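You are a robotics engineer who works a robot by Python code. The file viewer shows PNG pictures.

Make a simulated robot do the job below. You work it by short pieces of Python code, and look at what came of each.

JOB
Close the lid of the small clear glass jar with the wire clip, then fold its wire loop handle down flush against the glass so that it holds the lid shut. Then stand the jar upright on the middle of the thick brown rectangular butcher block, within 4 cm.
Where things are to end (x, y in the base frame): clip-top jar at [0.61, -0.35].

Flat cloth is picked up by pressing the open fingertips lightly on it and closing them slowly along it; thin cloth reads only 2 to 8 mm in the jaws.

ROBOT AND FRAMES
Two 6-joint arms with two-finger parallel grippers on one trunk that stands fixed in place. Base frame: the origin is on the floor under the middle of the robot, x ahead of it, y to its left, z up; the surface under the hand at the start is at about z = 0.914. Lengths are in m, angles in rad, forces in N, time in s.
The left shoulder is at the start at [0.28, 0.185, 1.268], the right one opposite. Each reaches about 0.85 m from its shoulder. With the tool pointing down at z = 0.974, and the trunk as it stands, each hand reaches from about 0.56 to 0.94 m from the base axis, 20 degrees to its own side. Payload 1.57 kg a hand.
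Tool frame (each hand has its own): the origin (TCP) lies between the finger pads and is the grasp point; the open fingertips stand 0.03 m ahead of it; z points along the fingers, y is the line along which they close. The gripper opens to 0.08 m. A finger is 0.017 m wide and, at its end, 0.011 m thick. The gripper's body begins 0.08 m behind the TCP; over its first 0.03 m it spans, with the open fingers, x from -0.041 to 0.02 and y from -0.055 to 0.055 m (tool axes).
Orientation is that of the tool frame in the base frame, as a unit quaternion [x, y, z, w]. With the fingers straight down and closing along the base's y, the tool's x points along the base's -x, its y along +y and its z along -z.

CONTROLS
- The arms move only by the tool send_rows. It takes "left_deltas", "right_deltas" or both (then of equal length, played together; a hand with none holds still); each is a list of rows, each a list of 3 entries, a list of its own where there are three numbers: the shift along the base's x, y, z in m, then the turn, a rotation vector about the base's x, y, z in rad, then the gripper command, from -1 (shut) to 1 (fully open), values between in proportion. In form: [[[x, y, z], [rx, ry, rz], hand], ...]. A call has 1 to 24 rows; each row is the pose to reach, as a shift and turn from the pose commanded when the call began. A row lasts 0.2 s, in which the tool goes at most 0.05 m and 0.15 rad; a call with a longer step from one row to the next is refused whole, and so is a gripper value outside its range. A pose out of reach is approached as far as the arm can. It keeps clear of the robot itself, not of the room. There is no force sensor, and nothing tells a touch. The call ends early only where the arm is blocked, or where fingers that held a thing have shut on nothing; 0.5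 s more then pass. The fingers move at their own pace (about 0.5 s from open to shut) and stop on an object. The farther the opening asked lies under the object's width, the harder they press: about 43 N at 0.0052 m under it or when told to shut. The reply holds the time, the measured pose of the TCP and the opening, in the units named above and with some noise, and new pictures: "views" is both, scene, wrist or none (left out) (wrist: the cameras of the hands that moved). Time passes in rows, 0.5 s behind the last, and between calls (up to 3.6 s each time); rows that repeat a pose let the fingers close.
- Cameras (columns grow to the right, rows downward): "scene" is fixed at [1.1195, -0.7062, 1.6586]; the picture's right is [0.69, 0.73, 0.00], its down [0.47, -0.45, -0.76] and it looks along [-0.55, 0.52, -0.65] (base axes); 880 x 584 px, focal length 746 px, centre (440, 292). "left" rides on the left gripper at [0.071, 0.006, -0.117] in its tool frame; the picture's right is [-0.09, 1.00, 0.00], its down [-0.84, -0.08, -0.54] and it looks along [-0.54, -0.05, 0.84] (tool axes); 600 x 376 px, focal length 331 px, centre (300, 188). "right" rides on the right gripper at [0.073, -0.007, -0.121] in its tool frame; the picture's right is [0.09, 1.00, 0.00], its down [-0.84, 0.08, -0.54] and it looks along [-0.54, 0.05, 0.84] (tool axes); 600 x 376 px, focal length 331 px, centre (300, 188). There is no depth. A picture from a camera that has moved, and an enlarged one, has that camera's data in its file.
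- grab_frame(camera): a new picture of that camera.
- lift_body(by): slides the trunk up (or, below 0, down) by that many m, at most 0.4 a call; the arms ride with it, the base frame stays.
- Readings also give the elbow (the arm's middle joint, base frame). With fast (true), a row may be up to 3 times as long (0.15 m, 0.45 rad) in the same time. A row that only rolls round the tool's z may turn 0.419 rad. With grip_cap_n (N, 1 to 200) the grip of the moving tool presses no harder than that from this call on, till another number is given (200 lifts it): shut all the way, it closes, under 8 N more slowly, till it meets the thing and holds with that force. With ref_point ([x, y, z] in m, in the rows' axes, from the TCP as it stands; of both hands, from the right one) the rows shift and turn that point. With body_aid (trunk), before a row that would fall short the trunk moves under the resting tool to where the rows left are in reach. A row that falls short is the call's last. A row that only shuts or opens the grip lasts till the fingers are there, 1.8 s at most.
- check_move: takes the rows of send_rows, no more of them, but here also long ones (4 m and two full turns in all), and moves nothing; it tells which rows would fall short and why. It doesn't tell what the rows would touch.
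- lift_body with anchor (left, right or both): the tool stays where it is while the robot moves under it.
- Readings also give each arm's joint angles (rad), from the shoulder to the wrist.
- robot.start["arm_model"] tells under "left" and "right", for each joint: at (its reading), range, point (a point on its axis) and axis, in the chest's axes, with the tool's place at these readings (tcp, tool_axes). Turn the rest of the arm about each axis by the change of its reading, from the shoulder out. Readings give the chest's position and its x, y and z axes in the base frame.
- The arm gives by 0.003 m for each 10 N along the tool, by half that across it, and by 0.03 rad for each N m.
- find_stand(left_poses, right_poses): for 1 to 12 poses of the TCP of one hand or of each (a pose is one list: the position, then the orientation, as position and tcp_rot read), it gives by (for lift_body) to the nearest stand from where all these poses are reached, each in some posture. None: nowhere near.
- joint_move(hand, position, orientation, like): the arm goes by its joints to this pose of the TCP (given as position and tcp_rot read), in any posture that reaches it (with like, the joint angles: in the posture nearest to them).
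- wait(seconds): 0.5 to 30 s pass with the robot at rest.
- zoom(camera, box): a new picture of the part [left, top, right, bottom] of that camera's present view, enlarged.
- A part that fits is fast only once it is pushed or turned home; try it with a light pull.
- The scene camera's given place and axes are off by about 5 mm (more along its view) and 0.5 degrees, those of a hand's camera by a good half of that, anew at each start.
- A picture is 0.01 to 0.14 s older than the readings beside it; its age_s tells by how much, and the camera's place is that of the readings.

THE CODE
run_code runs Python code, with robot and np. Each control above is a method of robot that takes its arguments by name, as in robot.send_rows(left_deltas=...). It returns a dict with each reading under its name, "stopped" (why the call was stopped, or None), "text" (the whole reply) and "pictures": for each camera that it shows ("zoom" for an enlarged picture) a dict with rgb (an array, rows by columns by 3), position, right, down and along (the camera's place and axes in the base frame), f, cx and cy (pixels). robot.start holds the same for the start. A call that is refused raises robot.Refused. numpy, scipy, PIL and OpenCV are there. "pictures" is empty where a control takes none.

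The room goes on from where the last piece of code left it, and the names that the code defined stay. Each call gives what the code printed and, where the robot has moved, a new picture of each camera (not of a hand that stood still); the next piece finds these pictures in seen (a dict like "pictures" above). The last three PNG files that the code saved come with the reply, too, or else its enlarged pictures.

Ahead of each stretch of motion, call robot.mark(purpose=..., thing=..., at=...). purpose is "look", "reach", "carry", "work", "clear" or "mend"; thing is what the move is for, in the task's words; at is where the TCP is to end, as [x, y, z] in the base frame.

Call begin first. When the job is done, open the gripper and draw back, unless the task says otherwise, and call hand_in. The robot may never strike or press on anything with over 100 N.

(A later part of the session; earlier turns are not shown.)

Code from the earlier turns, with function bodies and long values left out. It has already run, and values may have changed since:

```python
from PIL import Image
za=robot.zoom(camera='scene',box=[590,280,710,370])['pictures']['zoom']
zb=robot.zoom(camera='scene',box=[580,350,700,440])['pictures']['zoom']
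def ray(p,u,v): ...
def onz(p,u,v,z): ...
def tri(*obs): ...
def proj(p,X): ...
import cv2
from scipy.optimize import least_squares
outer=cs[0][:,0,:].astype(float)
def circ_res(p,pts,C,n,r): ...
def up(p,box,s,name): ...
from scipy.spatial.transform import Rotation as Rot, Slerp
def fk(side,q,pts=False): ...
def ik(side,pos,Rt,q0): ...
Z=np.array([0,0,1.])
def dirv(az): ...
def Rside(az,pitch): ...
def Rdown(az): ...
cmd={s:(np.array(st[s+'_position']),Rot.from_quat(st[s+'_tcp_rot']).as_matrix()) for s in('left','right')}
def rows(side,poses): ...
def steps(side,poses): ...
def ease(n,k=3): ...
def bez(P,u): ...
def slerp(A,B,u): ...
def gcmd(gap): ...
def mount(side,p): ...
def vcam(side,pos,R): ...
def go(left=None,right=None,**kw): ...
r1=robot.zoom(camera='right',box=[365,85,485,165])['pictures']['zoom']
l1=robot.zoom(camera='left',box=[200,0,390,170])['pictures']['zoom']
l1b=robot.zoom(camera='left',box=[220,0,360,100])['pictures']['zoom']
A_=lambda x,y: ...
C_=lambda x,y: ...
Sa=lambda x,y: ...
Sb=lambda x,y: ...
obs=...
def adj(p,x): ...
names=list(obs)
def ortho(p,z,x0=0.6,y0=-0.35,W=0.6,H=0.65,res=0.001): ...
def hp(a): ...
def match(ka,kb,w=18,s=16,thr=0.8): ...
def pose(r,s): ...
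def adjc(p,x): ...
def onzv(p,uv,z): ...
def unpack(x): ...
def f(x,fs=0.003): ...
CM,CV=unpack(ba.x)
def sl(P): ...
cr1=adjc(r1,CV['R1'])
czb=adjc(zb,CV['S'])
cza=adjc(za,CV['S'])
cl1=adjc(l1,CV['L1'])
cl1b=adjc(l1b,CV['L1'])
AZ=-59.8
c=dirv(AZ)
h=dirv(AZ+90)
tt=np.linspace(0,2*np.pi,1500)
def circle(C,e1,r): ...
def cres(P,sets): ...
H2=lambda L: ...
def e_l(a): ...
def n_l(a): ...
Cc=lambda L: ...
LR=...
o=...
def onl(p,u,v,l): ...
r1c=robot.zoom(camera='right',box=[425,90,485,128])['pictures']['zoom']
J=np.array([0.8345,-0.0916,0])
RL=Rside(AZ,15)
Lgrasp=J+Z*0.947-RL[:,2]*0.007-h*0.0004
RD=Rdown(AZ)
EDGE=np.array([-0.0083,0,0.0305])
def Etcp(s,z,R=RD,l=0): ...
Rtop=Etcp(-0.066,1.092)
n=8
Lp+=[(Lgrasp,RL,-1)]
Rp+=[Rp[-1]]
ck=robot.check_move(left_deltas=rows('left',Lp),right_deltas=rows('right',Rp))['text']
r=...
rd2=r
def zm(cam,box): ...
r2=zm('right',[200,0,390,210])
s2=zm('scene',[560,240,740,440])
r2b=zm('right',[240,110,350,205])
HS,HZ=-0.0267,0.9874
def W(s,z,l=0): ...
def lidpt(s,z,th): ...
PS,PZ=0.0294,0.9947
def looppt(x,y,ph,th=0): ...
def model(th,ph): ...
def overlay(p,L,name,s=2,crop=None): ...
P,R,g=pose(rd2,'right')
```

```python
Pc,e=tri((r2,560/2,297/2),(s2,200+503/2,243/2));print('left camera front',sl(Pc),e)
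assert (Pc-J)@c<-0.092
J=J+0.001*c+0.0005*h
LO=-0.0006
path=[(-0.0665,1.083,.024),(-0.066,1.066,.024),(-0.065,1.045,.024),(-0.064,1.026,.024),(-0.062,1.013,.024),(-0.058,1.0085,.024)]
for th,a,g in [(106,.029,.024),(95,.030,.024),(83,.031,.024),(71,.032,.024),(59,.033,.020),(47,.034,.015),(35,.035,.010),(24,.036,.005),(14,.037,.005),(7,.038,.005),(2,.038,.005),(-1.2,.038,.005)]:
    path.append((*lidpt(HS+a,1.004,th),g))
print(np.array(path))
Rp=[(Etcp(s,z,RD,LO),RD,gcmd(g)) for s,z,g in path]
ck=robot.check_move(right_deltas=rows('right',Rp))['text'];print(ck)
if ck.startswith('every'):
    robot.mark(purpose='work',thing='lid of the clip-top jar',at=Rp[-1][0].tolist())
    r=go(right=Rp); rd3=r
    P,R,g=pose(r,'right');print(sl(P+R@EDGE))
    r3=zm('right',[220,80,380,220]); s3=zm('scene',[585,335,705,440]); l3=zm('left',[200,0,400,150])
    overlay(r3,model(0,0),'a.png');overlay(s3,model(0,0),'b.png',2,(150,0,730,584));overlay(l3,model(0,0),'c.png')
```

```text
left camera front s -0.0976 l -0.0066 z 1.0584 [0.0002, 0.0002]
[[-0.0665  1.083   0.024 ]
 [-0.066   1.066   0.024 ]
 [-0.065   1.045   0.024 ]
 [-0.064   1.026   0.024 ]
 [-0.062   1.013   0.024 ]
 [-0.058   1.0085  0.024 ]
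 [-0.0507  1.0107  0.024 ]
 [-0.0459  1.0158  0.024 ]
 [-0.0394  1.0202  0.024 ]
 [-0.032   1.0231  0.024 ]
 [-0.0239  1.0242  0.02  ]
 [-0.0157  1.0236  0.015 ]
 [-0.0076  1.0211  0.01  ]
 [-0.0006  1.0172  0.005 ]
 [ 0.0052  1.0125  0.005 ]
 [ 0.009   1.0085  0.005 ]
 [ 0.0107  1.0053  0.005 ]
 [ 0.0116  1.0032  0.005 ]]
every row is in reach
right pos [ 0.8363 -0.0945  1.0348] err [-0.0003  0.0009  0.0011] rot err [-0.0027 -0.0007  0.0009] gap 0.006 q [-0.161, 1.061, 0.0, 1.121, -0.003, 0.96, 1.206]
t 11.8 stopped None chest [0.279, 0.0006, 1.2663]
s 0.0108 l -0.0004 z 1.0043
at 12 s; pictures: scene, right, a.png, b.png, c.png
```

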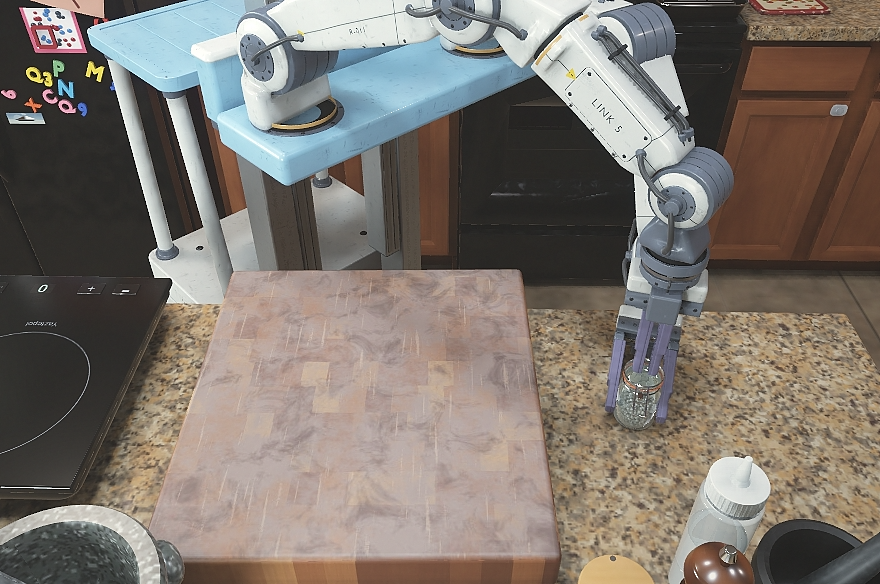

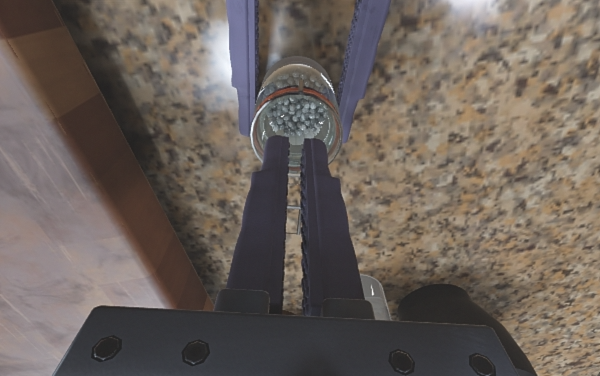

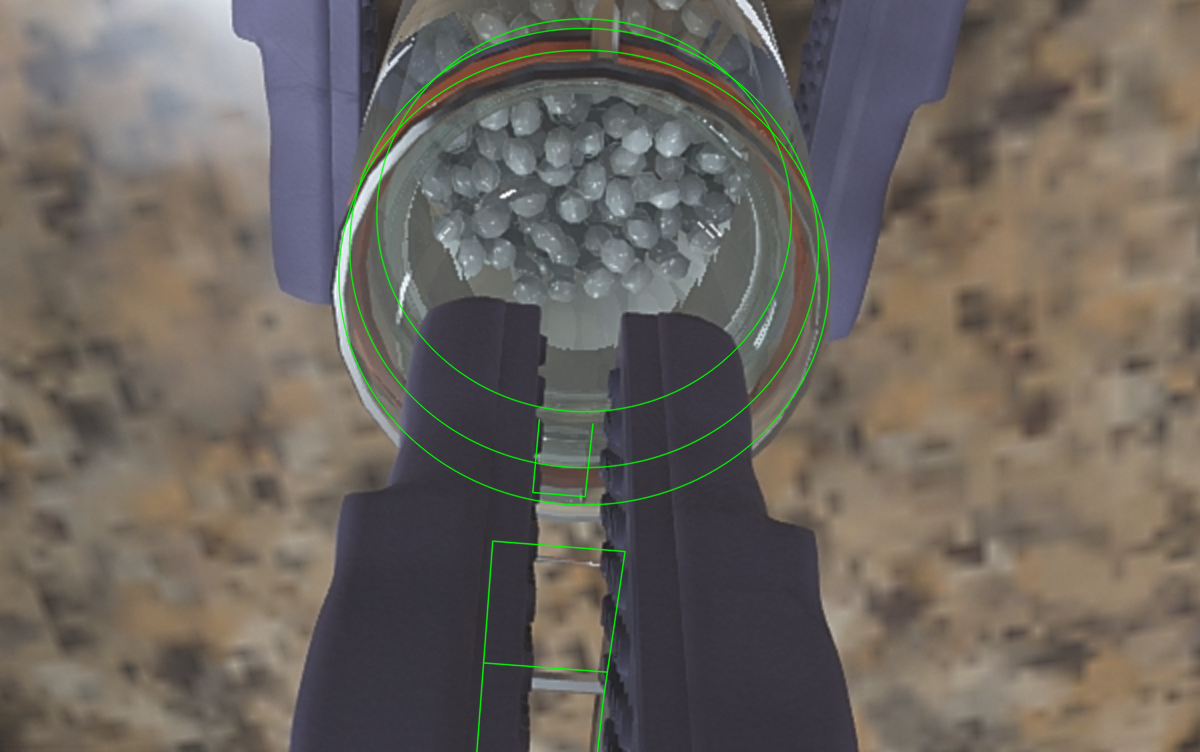

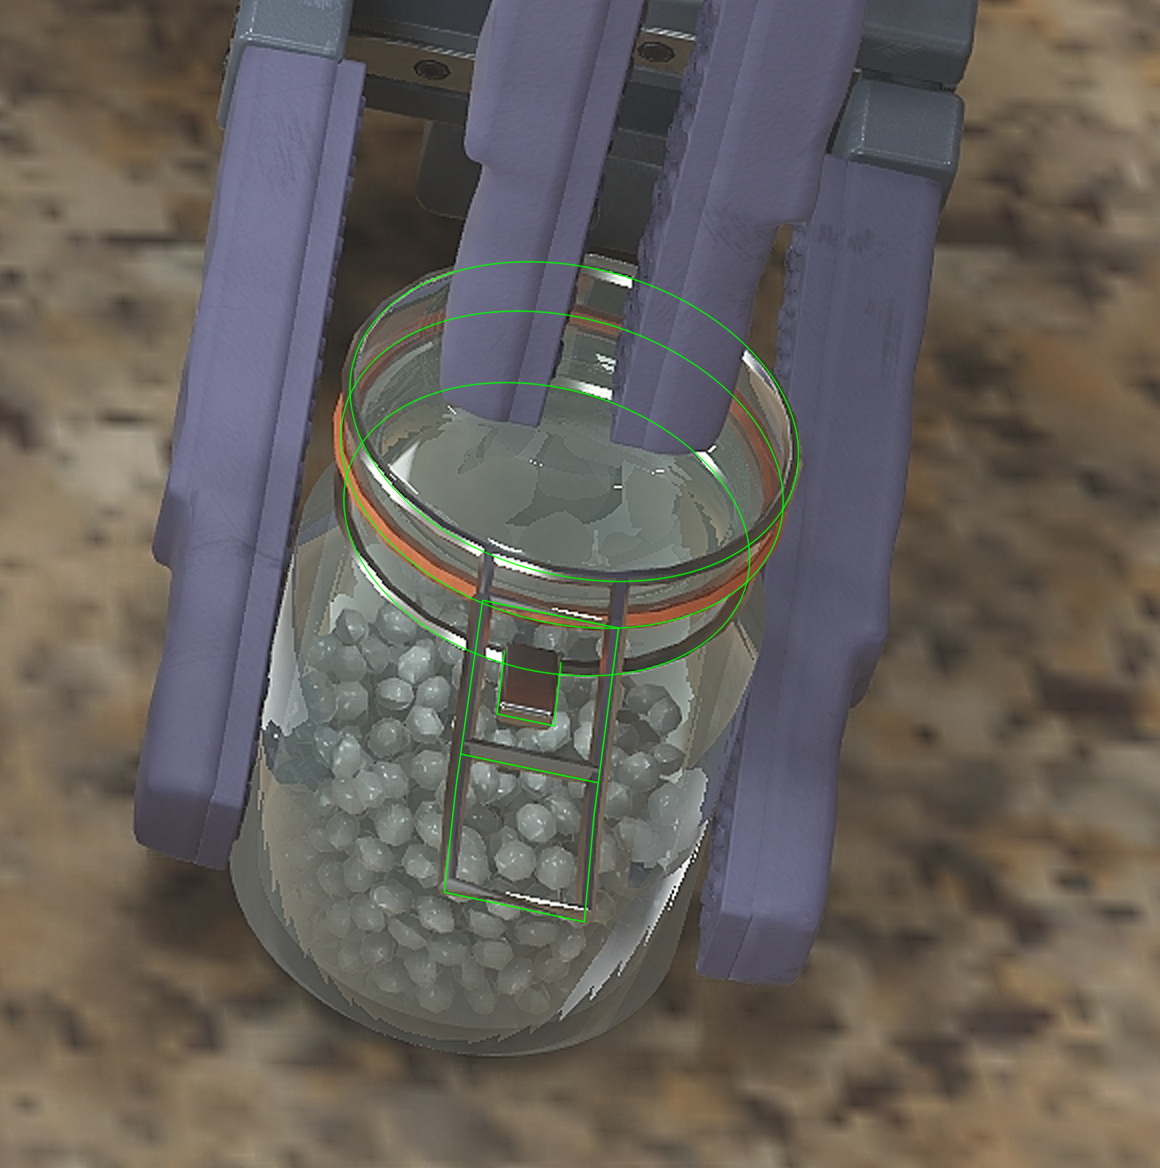

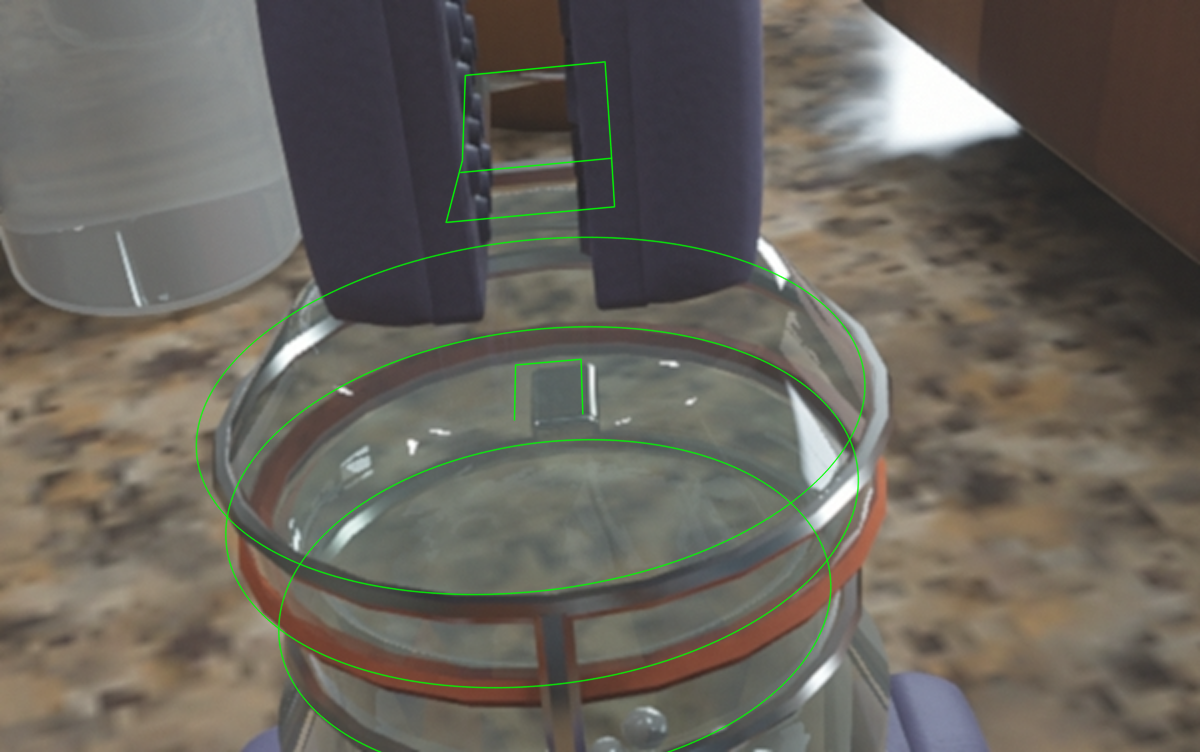

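```python
BEDGE=np.array([0.0083,0,0.0305])
def Rfold(u):
    # hand leans out over the catch side, and a little toward the robot for reach
    return Rot.from_rotvec(c*np.radians(11)*u).as_matrix()@Rot.from_rotvec(h*np.radians(19)*u).as_matrix()@RD
def Bp(s,z,u,l=-0.0003):
    R=Rfold(u); return (W(s,z,l)-R@BEDGE,R,gcmd(0.005))
def foldp(ph): return Bp(*looppt(0.031,-0.0027,ph),min(1,0.25+0.75*max(ph,0)/62))
print('tool z at end',Rfold(1)[:,2]@c,Rfold(1)[:,2]@h)
Rp=[Bp(-0.003,1.008,0),Bp(0.010,1.011,0.03),Bp(0.030,1.011,0.08),Bp(0.048,1.008,0.14),Bp(0.058,1.001,0.2)]+[foldp(p) for p in(-2,9,20,31,42,52,59,62)]
q=np.array(r['right_joint angles'])
for p,R,g in Rp+[foldp(75),foldp(88)]:
    q,e=ik('right',p,R,q);print(sl(p+R@BEDGE),q,round(e,4))
ck=robot.check_move(right_deltas=rows('right',Rp+[foldp(75),foldp(88)]))['text'];print(ck)
if ck.startswith('every'):
    robot.mark(purpose='work',thing='wire loop handle of the clip-top jar',at=foldp(88)[0].tolist())
    r=go(right=Rp); rd4=r
    P,R,g=pose(r,'right');print(sl(P+R@BEDGE),r['left_position'],r['left_finger_gap'])
    r4=zm('right',[230,40,370,190]); s4=zm('scene',[585,335,705,440]); l4=zm('left',[200,20,400,170])
    overlay(r4,model(0,62)[3:],'a.png');overlay(s4,model(0,62),'b.png',2,(150,0,730,584));overlay(l4,[],'c.png')
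```

```text
tool z at end -0.3255681544571567 0.18041344951996727
s -0.0030 l -0.0003 z 1.0080 [-0.1551  1.0586  0.      1.1037  0.0001  0.9793  1.1988] 0.0
s 0.0100 l -0.0003 z 1.0110 [-0.1287  1.0695  0.      1.0691  0.0136  1.0016  1.1652] 0.0
s 0.0300 l -0.0003 z 1.0110 [-0.0884  1.0989  0.      1.0069  0.0356  1.0335  1.1138] 0.0
s 0.0480 l -0.0003 z 1.0080 [-0.0506  1.1359  0.      0.9399  0.0614  1.064   1.064 ] 0.0
s 0.0580 l -0.0003 z 1.0010 [-0.0256  1.1691  0.      0.8961  0.0871  1.0763  1.0268] 0.0
s 0.0605 l -0.0003 z 0.9931 [-0.0137  1.1897  0.      0.8826  0.1092  1.0708  1.0031] 0.0
s 0.0596 l -0.0003 z 0.9872 [0.0028 1.2018 0.     0.8837 0.1576 1.0625 0.9597] 0.0
s 0.0576 l -0.0003 z 0.9816 [0.0215 1.2144 0.     0.8862 0.2167 1.0566 0.9062] 0.0
s 0.0546 l -0.0003 z 0.9764 [0.0384 1.2266 0.     0.89   0.2757 1.0534 0.8524] 0.0
s 0.0506 l -0.0003 z 0.9720 [0.0538 1.2383 0.     0.8949 0.3343 1.0531 0.7985] 0.0
s 0.0464 l -0.0003 z 0.9686 [0.0664 1.2484 0.     0.9    0.3868 1.0557 0.7497] 0.0
s 0.0431 l -0.0003 z 0.9667 [0.0746 1.2551 0.     0.9037 0.4229 1.0593 0.7158] 0.0
s 0.0416 l -0.0003 z 0.9661 [0.0779 1.2579 0.     0.9052 0.4382 1.0614 0.7013] 0.0
s 0.0348 l -0.0003 z 0.9641 [0.0684 1.2463 0.     0.939  0.445  1.038  0.6986] 0.0
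s 0.0278 l -0.0003 z 0.9636 [0.0583 1.2317 0.     0.9737 0.4517 1.0164 0.6971] 0.0
every row is in reach
right pos [ 0.862  -0.1464  0.9914] err [ 0.0013 -0.0002 -0.0003] rot err [-0.0012 -0.002  -0.0027] gap 0.006 q [0.077, 1.255, 0.0, 0.916, 0.438, 1.051, 0.702]
t 14.9 stopped None chest [0.279, 0.0006, 1.2663]
s 0.0425 l 0.0008 z 0.9657 [0.8307, -0.0848, 0.948] 0.0507
at 15 s; pictures: scene, right, a.png, b.png, c.png
```

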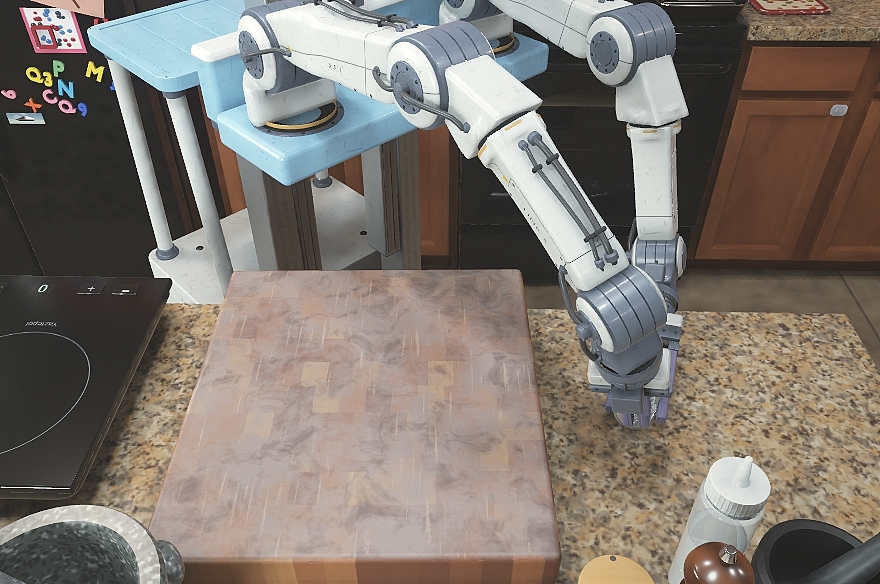

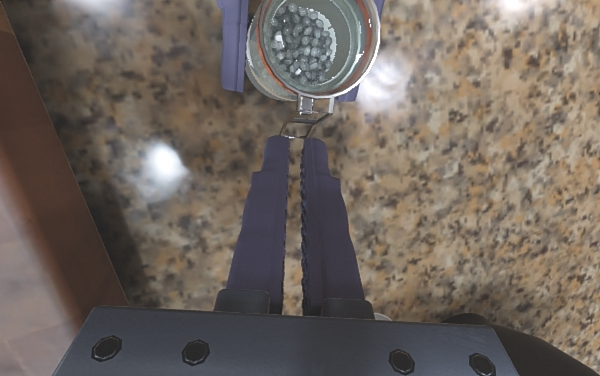

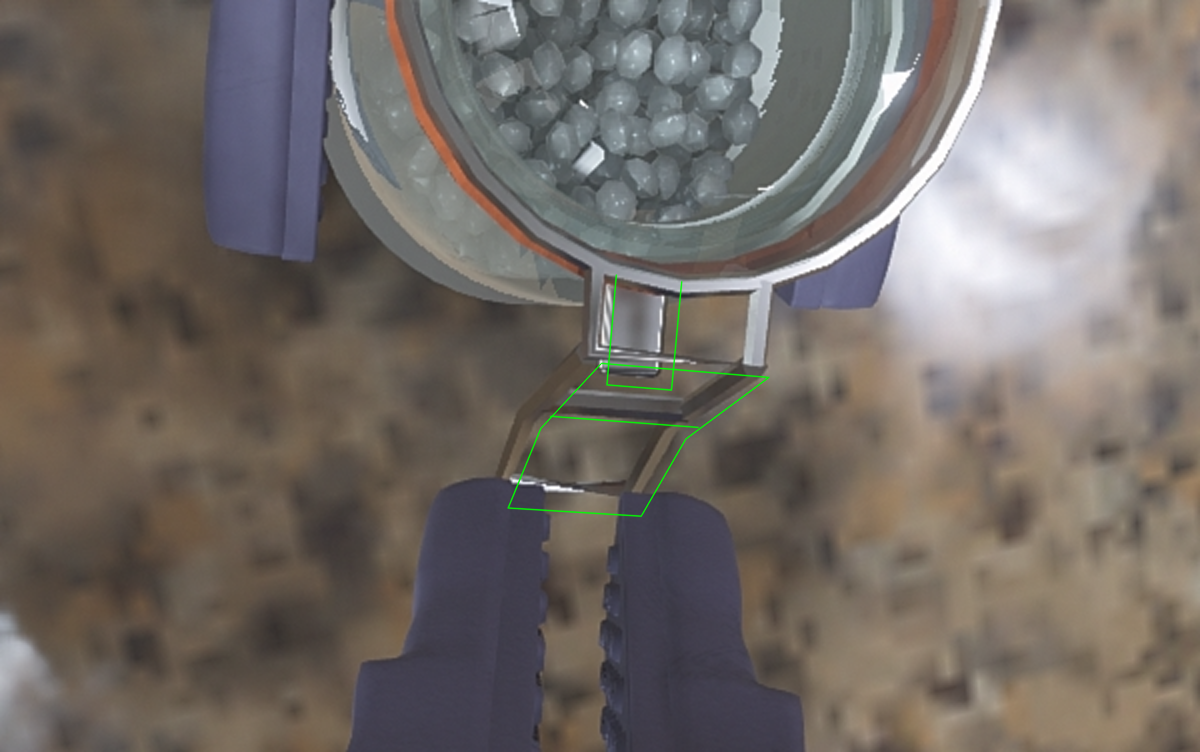

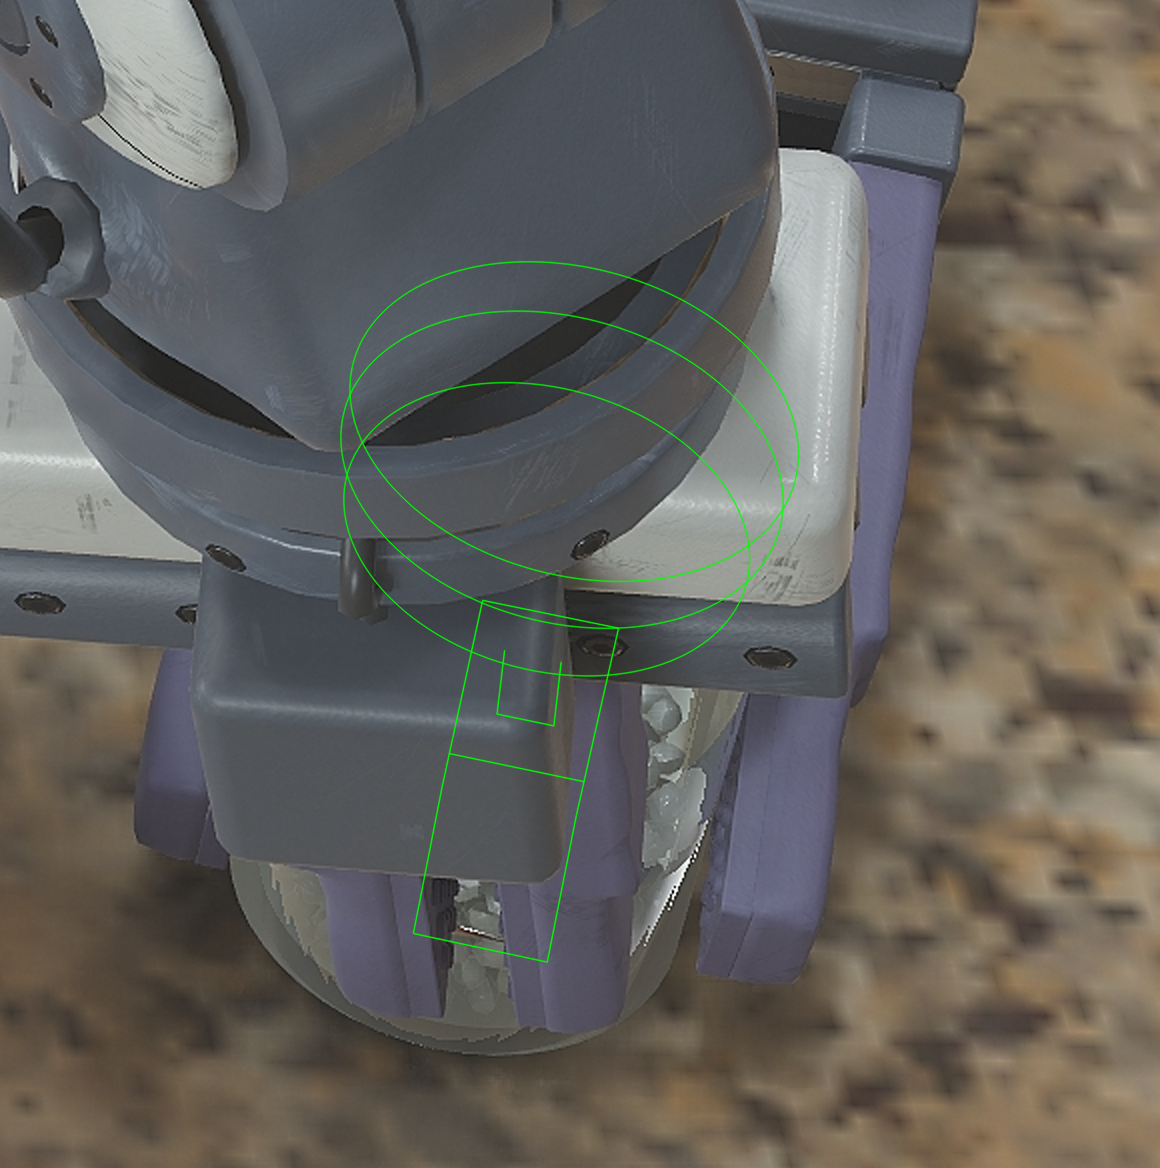

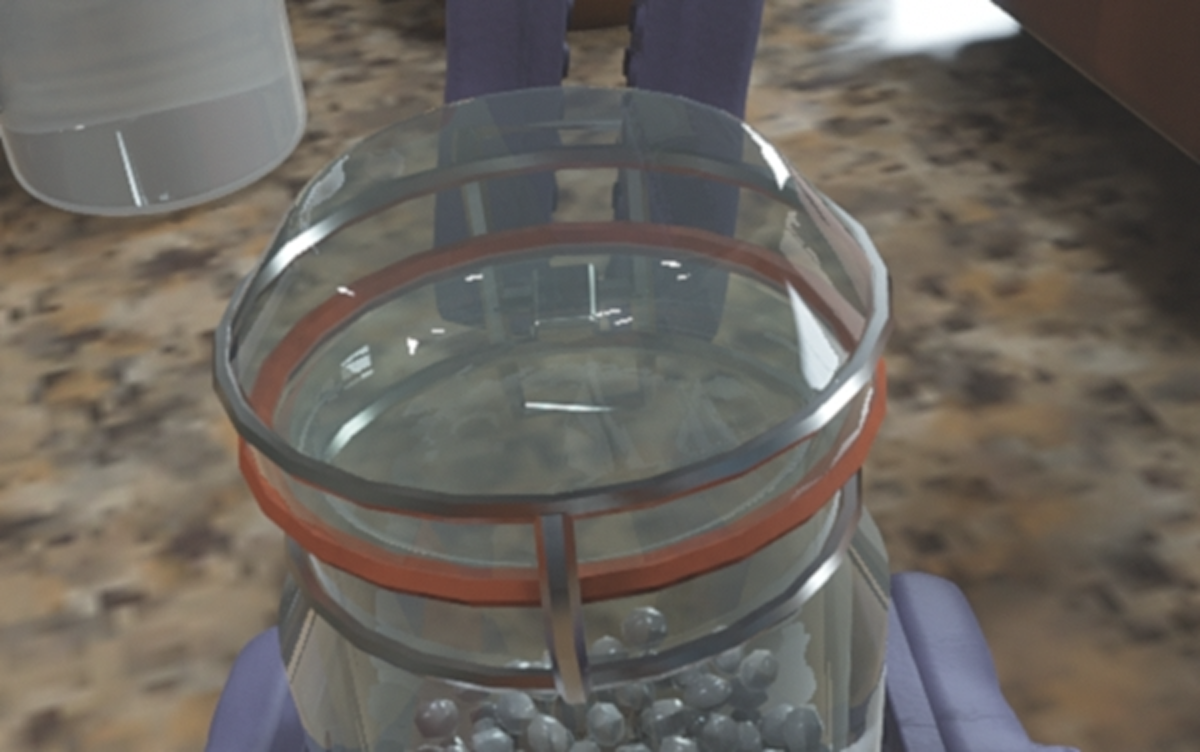

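```python
Rp=[foldp(p) for p in(67,74,80,85,88,90)]
robot.mark(purpose='work',thing='wire loop handle of the clip-top jar',at=Rp[-1][0].tolist())
r=go(right=Rp); rd5=r
P,R,g=pose(r,'right');print(sl(Rp[-1][0]+Rp[-1][1]@BEDGE),'|',sl(P+R@BEDGE),r['left_position'],r['left_finger_gap'])
r5=zm('right',[240,90,370,170]); l5=zm('left',[200,20,400,170])
overlay(r5,model(0,86)[3:],'a.png');overlay(r5,[],'b.png');overlay(l5,[],'c.png')
```

```text
right pos [ 0.8562 -0.1352  0.9895] err [ 0.003  -0.0019  0.0001] rot err [-0.0068 -0.0079 -0.0038] gap 0.0061 q [0.058, 1.225, 0.0, 0.988, 0.45, 0.997, 0.698]
t 16.3 stopped None chest [0.279, 0.0005, 1.2663]
s 0.0267 l -0.0003 z 0.9637 | s 0.0301 l 0.0015 z 0.9637 [0.83, -0.0856, 0.9482] 0.0507
at 16 s; pictures: scene, right, a.png, b.png, c.png
```

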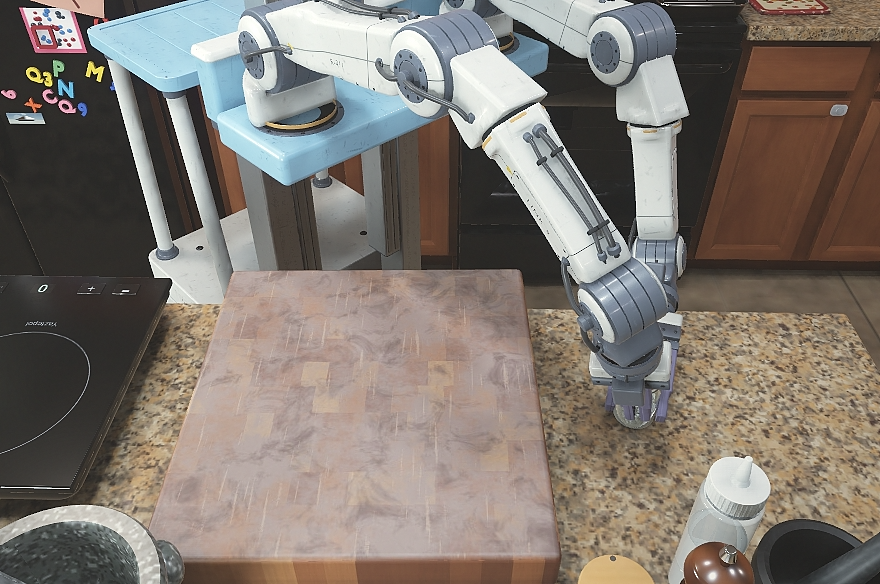

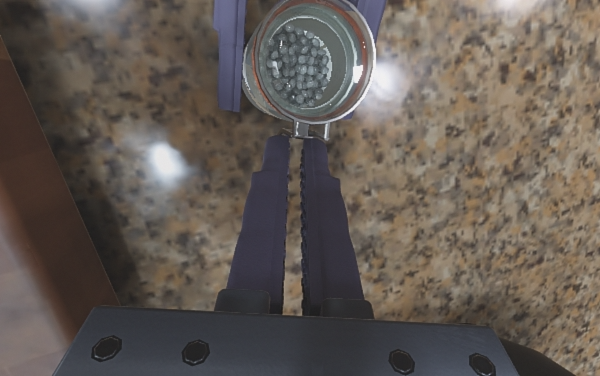

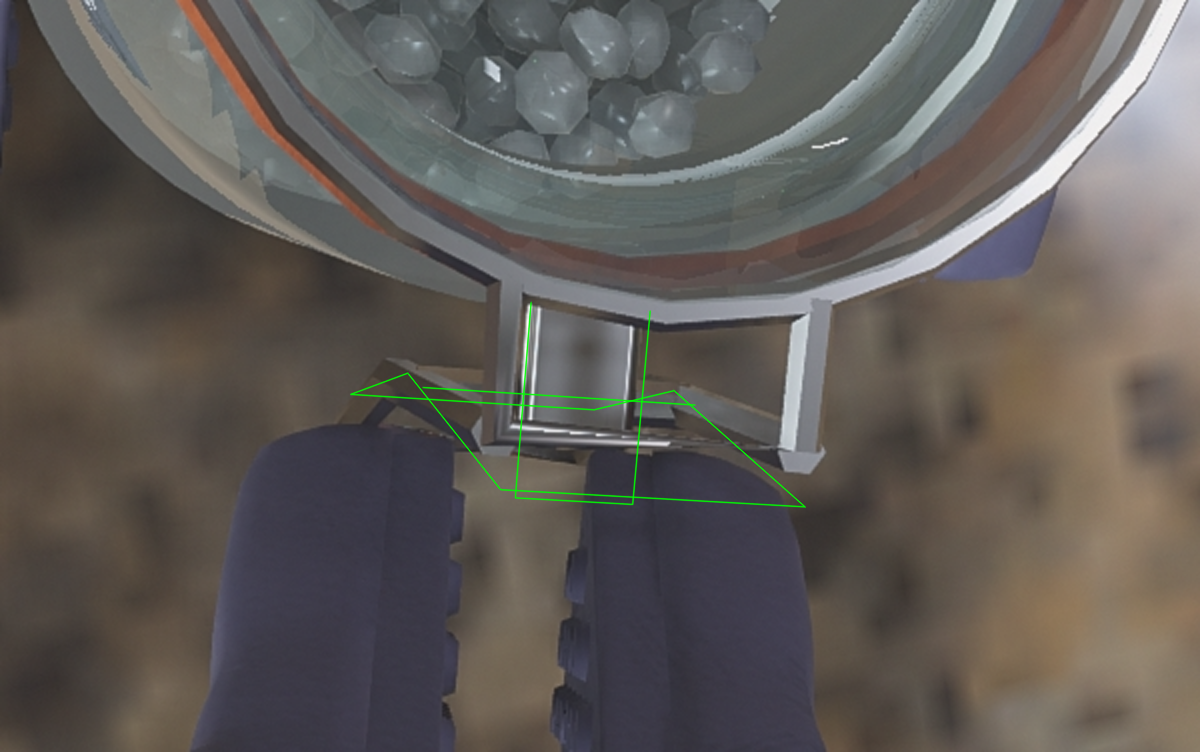

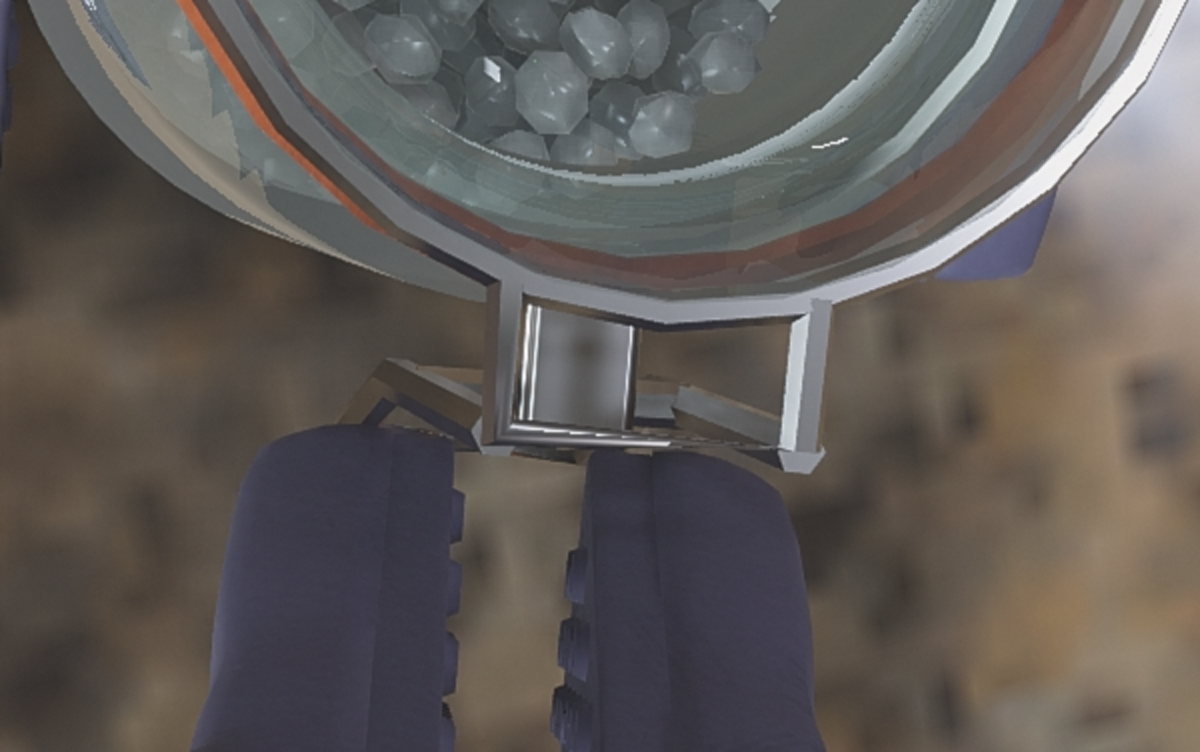

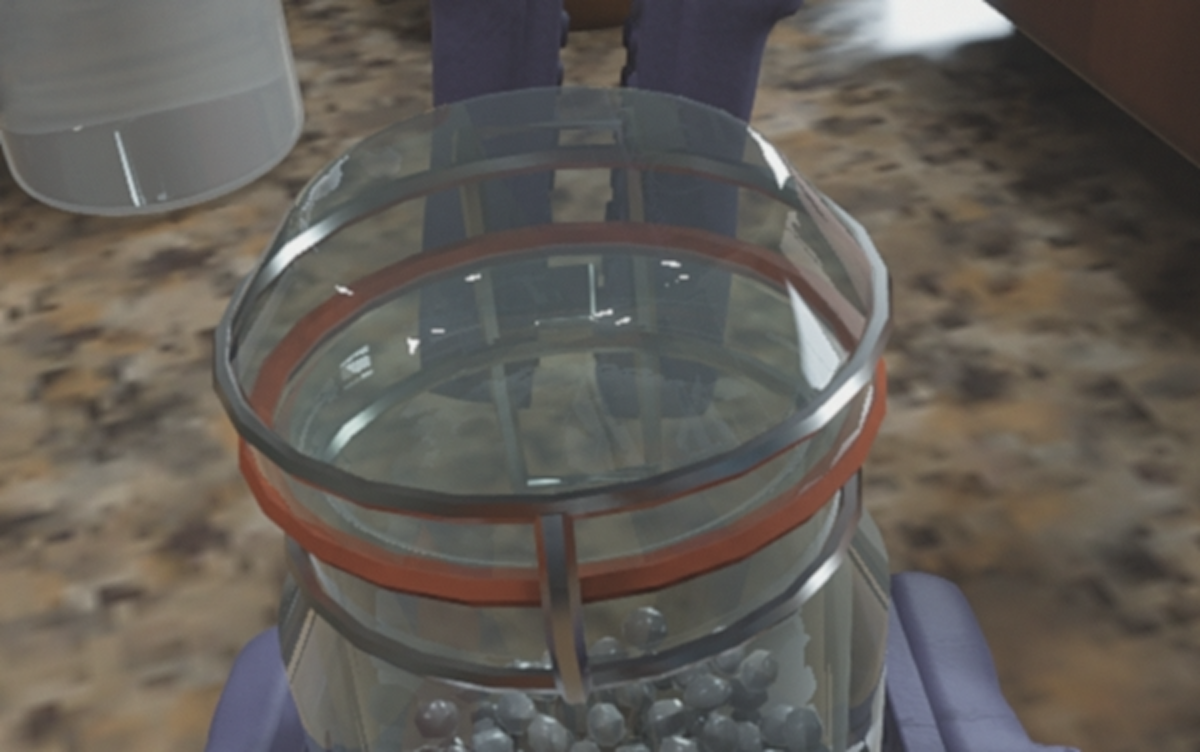

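```python
Rp=[Bp(s,0.9633,1,-0.0008) for s in(0.0253,0.0238,0.0227)]
robot.mark(purpose='work',thing='wire loop handle of the clip-top jar',at=Rp[-1][0].tolist())
r=go(right=Rp); rd6=r
P,R,g=pose(r,'right');print(sl(Rp[-1][0]+Rp[-1][1]@BEDGE),'|',sl(P+R@BEDGE),r['left_position'],r['left_finger_gap'])
r6=zm('right',[240,90,370,170]); l6=zm('left',[200,20,400,170])
overlay(r6,model(0,86)[3:],'a.png');overlay(r6,[],'b.png');overlay(l6,[],'c.png')
```

```text
right pos [ 0.8546 -0.134   0.9907] err [ 0.0038 -0.0039  0.0017] rot err [-0.009  -0.0154 -0.007 ] gap 0.0061 q [0.052, 1.213, 0.0, 1.012, 0.45, 0.976, 0.698]
t 17.4 stopped None chest [0.2789, 0.0005, 1.2663]
s 0.0227 l -0.0008 z 0.9633 | s 0.0284 l 0.0009 z 0.9648 [0.8288, -0.0824, 0.9483] 0.0507
at 17 s; pictures: scene, a.png, b.png, c.png
```

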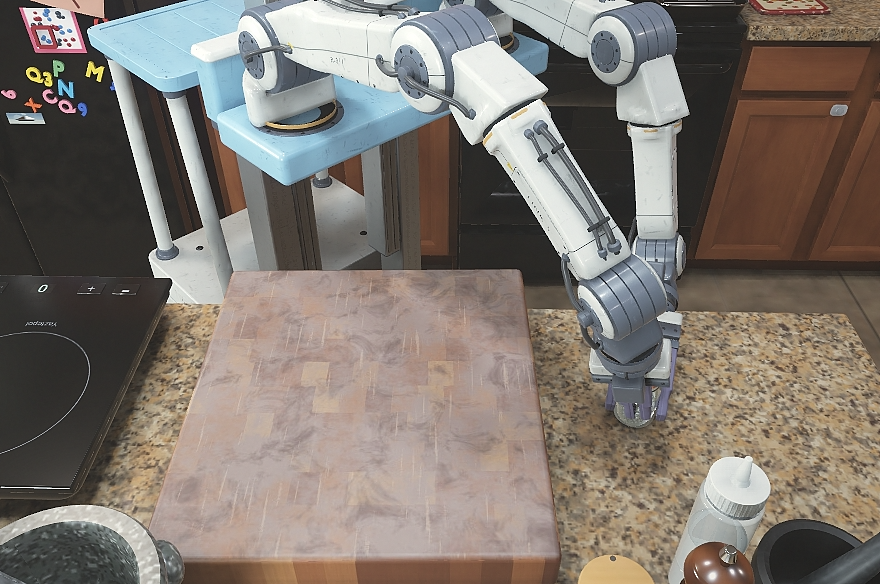

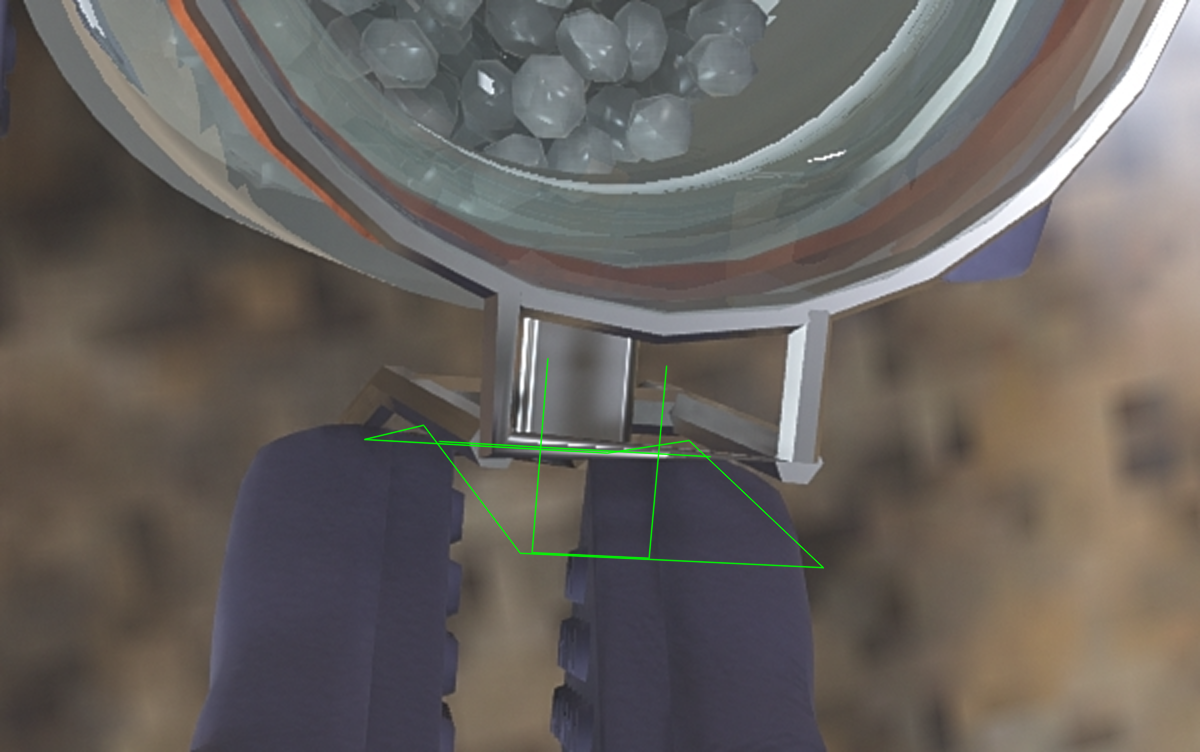

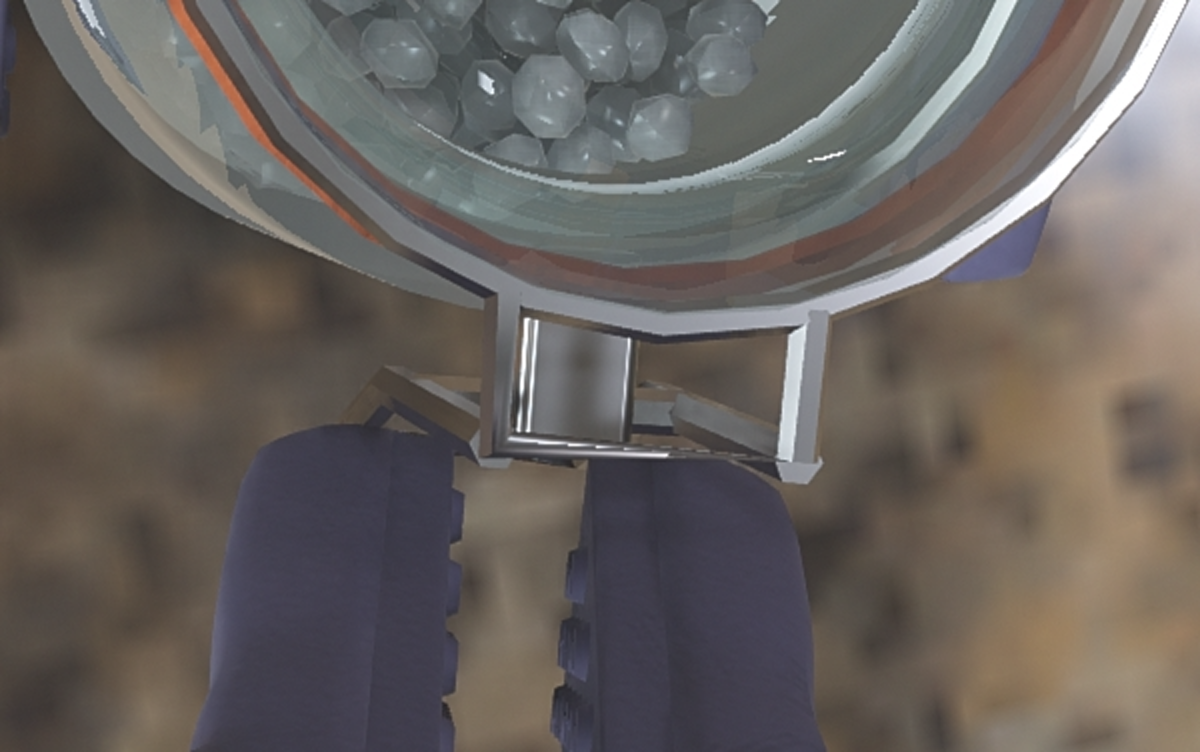

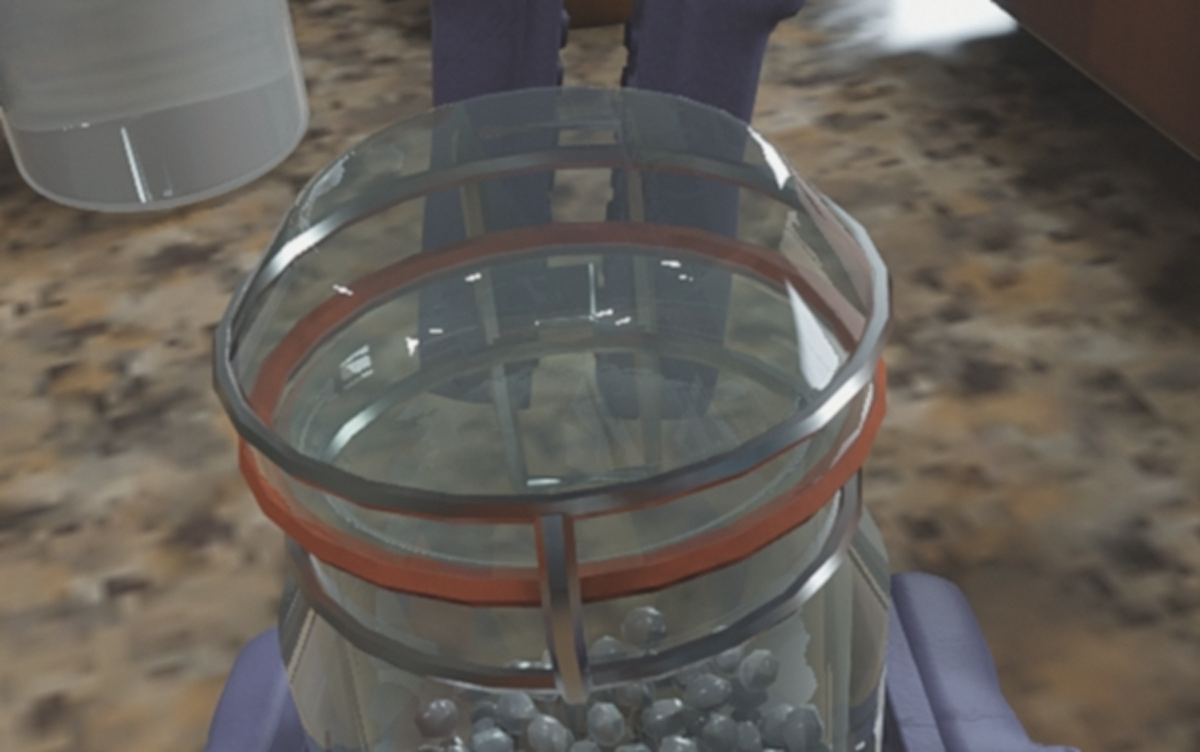

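```python
p0,Rs=cmd['right']
Rpark=np.array([0.57,-0.47,1.20])
n=16
Rp=[(bez([p0,p0+c*0.07+Z*0.03,np.array([0.80,-0.30,1.17]),Rpark],u),slerp(Rs,Rdown(-20),max(0,(u-0.12)/0.88)),gcmd(0.005)) for u in ease(n,4)]
print(steps('right',Rp))
for p,R,g in Rp[:9]: print(sl(p+R@BEDGE),p)
ck=robot.check_move(right_deltas=rows('right',Rp))['text'];print(ck)
if steps('right',Rp)[0]>0.049:
    n=21
    Rp=[(bez([p0,p0+c*0.07+Z*0.03,np.array([0.80,-0.30,1.17]),Rpark],u),slerp(Rs,Rdown(-20),max(0,(u-0.12)/0.88)),gcmd(0.005)) for u in ease(n,4)]
    print(steps('right',Rp))
if ck.startswith('every'):
    robot.mark(purpose='clear',thing='wire loop handle of the clip-top jar',at=Rpark.tolist())
    r=go(right=Rp); rd7=r
    print(r['left_position'],r['left_finger_gap'])
    s7=zm('scene',[585,335,705,440]); l7=zm('left',[200,20,400,170])
    overlay(s7,model(0,80),'a.png',2,(150,0,730,584));overlay(s7,[],'b.png',2,(150,0,730,584));overlay(l7,[],'c.png')
```

```text
(np.float64(0.05720539054589827), 0.0665075371187913)
s 0.0267 l -0.0009 z 0.9652 [ 0.8527 -0.1337  0.9908]
s 0.0346 l -0.0021 z 0.9697 [ 0.8557 -0.1411  0.9953]
s 0.0462 l -0.0060 z 0.9781 [ 0.8581 -0.153   1.0038]
s 0.0616 l -0.0164 z 0.9917 [ 0.8575 -0.1705  1.018 ]
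s 0.0764 l -0.0316 z 1.0080 [ 0.8524 -0.1898  1.0348]
s 0.0907 l -0.0516 z 1.0262 [ 0.8428 -0.211   1.0536]
s 0.1043 l -0.0765 z 1.0458 [ 0.8287 -0.234   1.0737]
s 0.1173 l -0.1063 z 1.0661 [ 0.8099 -0.259   1.0945]
s 0.1297 l -0.1411 z 1.0864 [ 0.7863 -0.2859  1.1153]
every row is in reach
(np.float64(0.04306529514924044), 0.048033221252460366)
right pos [ 0.5714 -0.4681  1.2002] err [0.0014 0.0019 0.0002] rot err [ 0.0039 -0.0007 -0.0006] gap 0.0059 q [0.775, 0.358, 0.0, 1.822, 0.003, 0.963, -0.428]
t 22.1 stopped None chest [0.279, 0.0005, 1.2663]
[0.8304, -0.0857, 0.9486] 0.0507
at 22 s; pictures: scene, right, left, a.png, b.png, c.png
```

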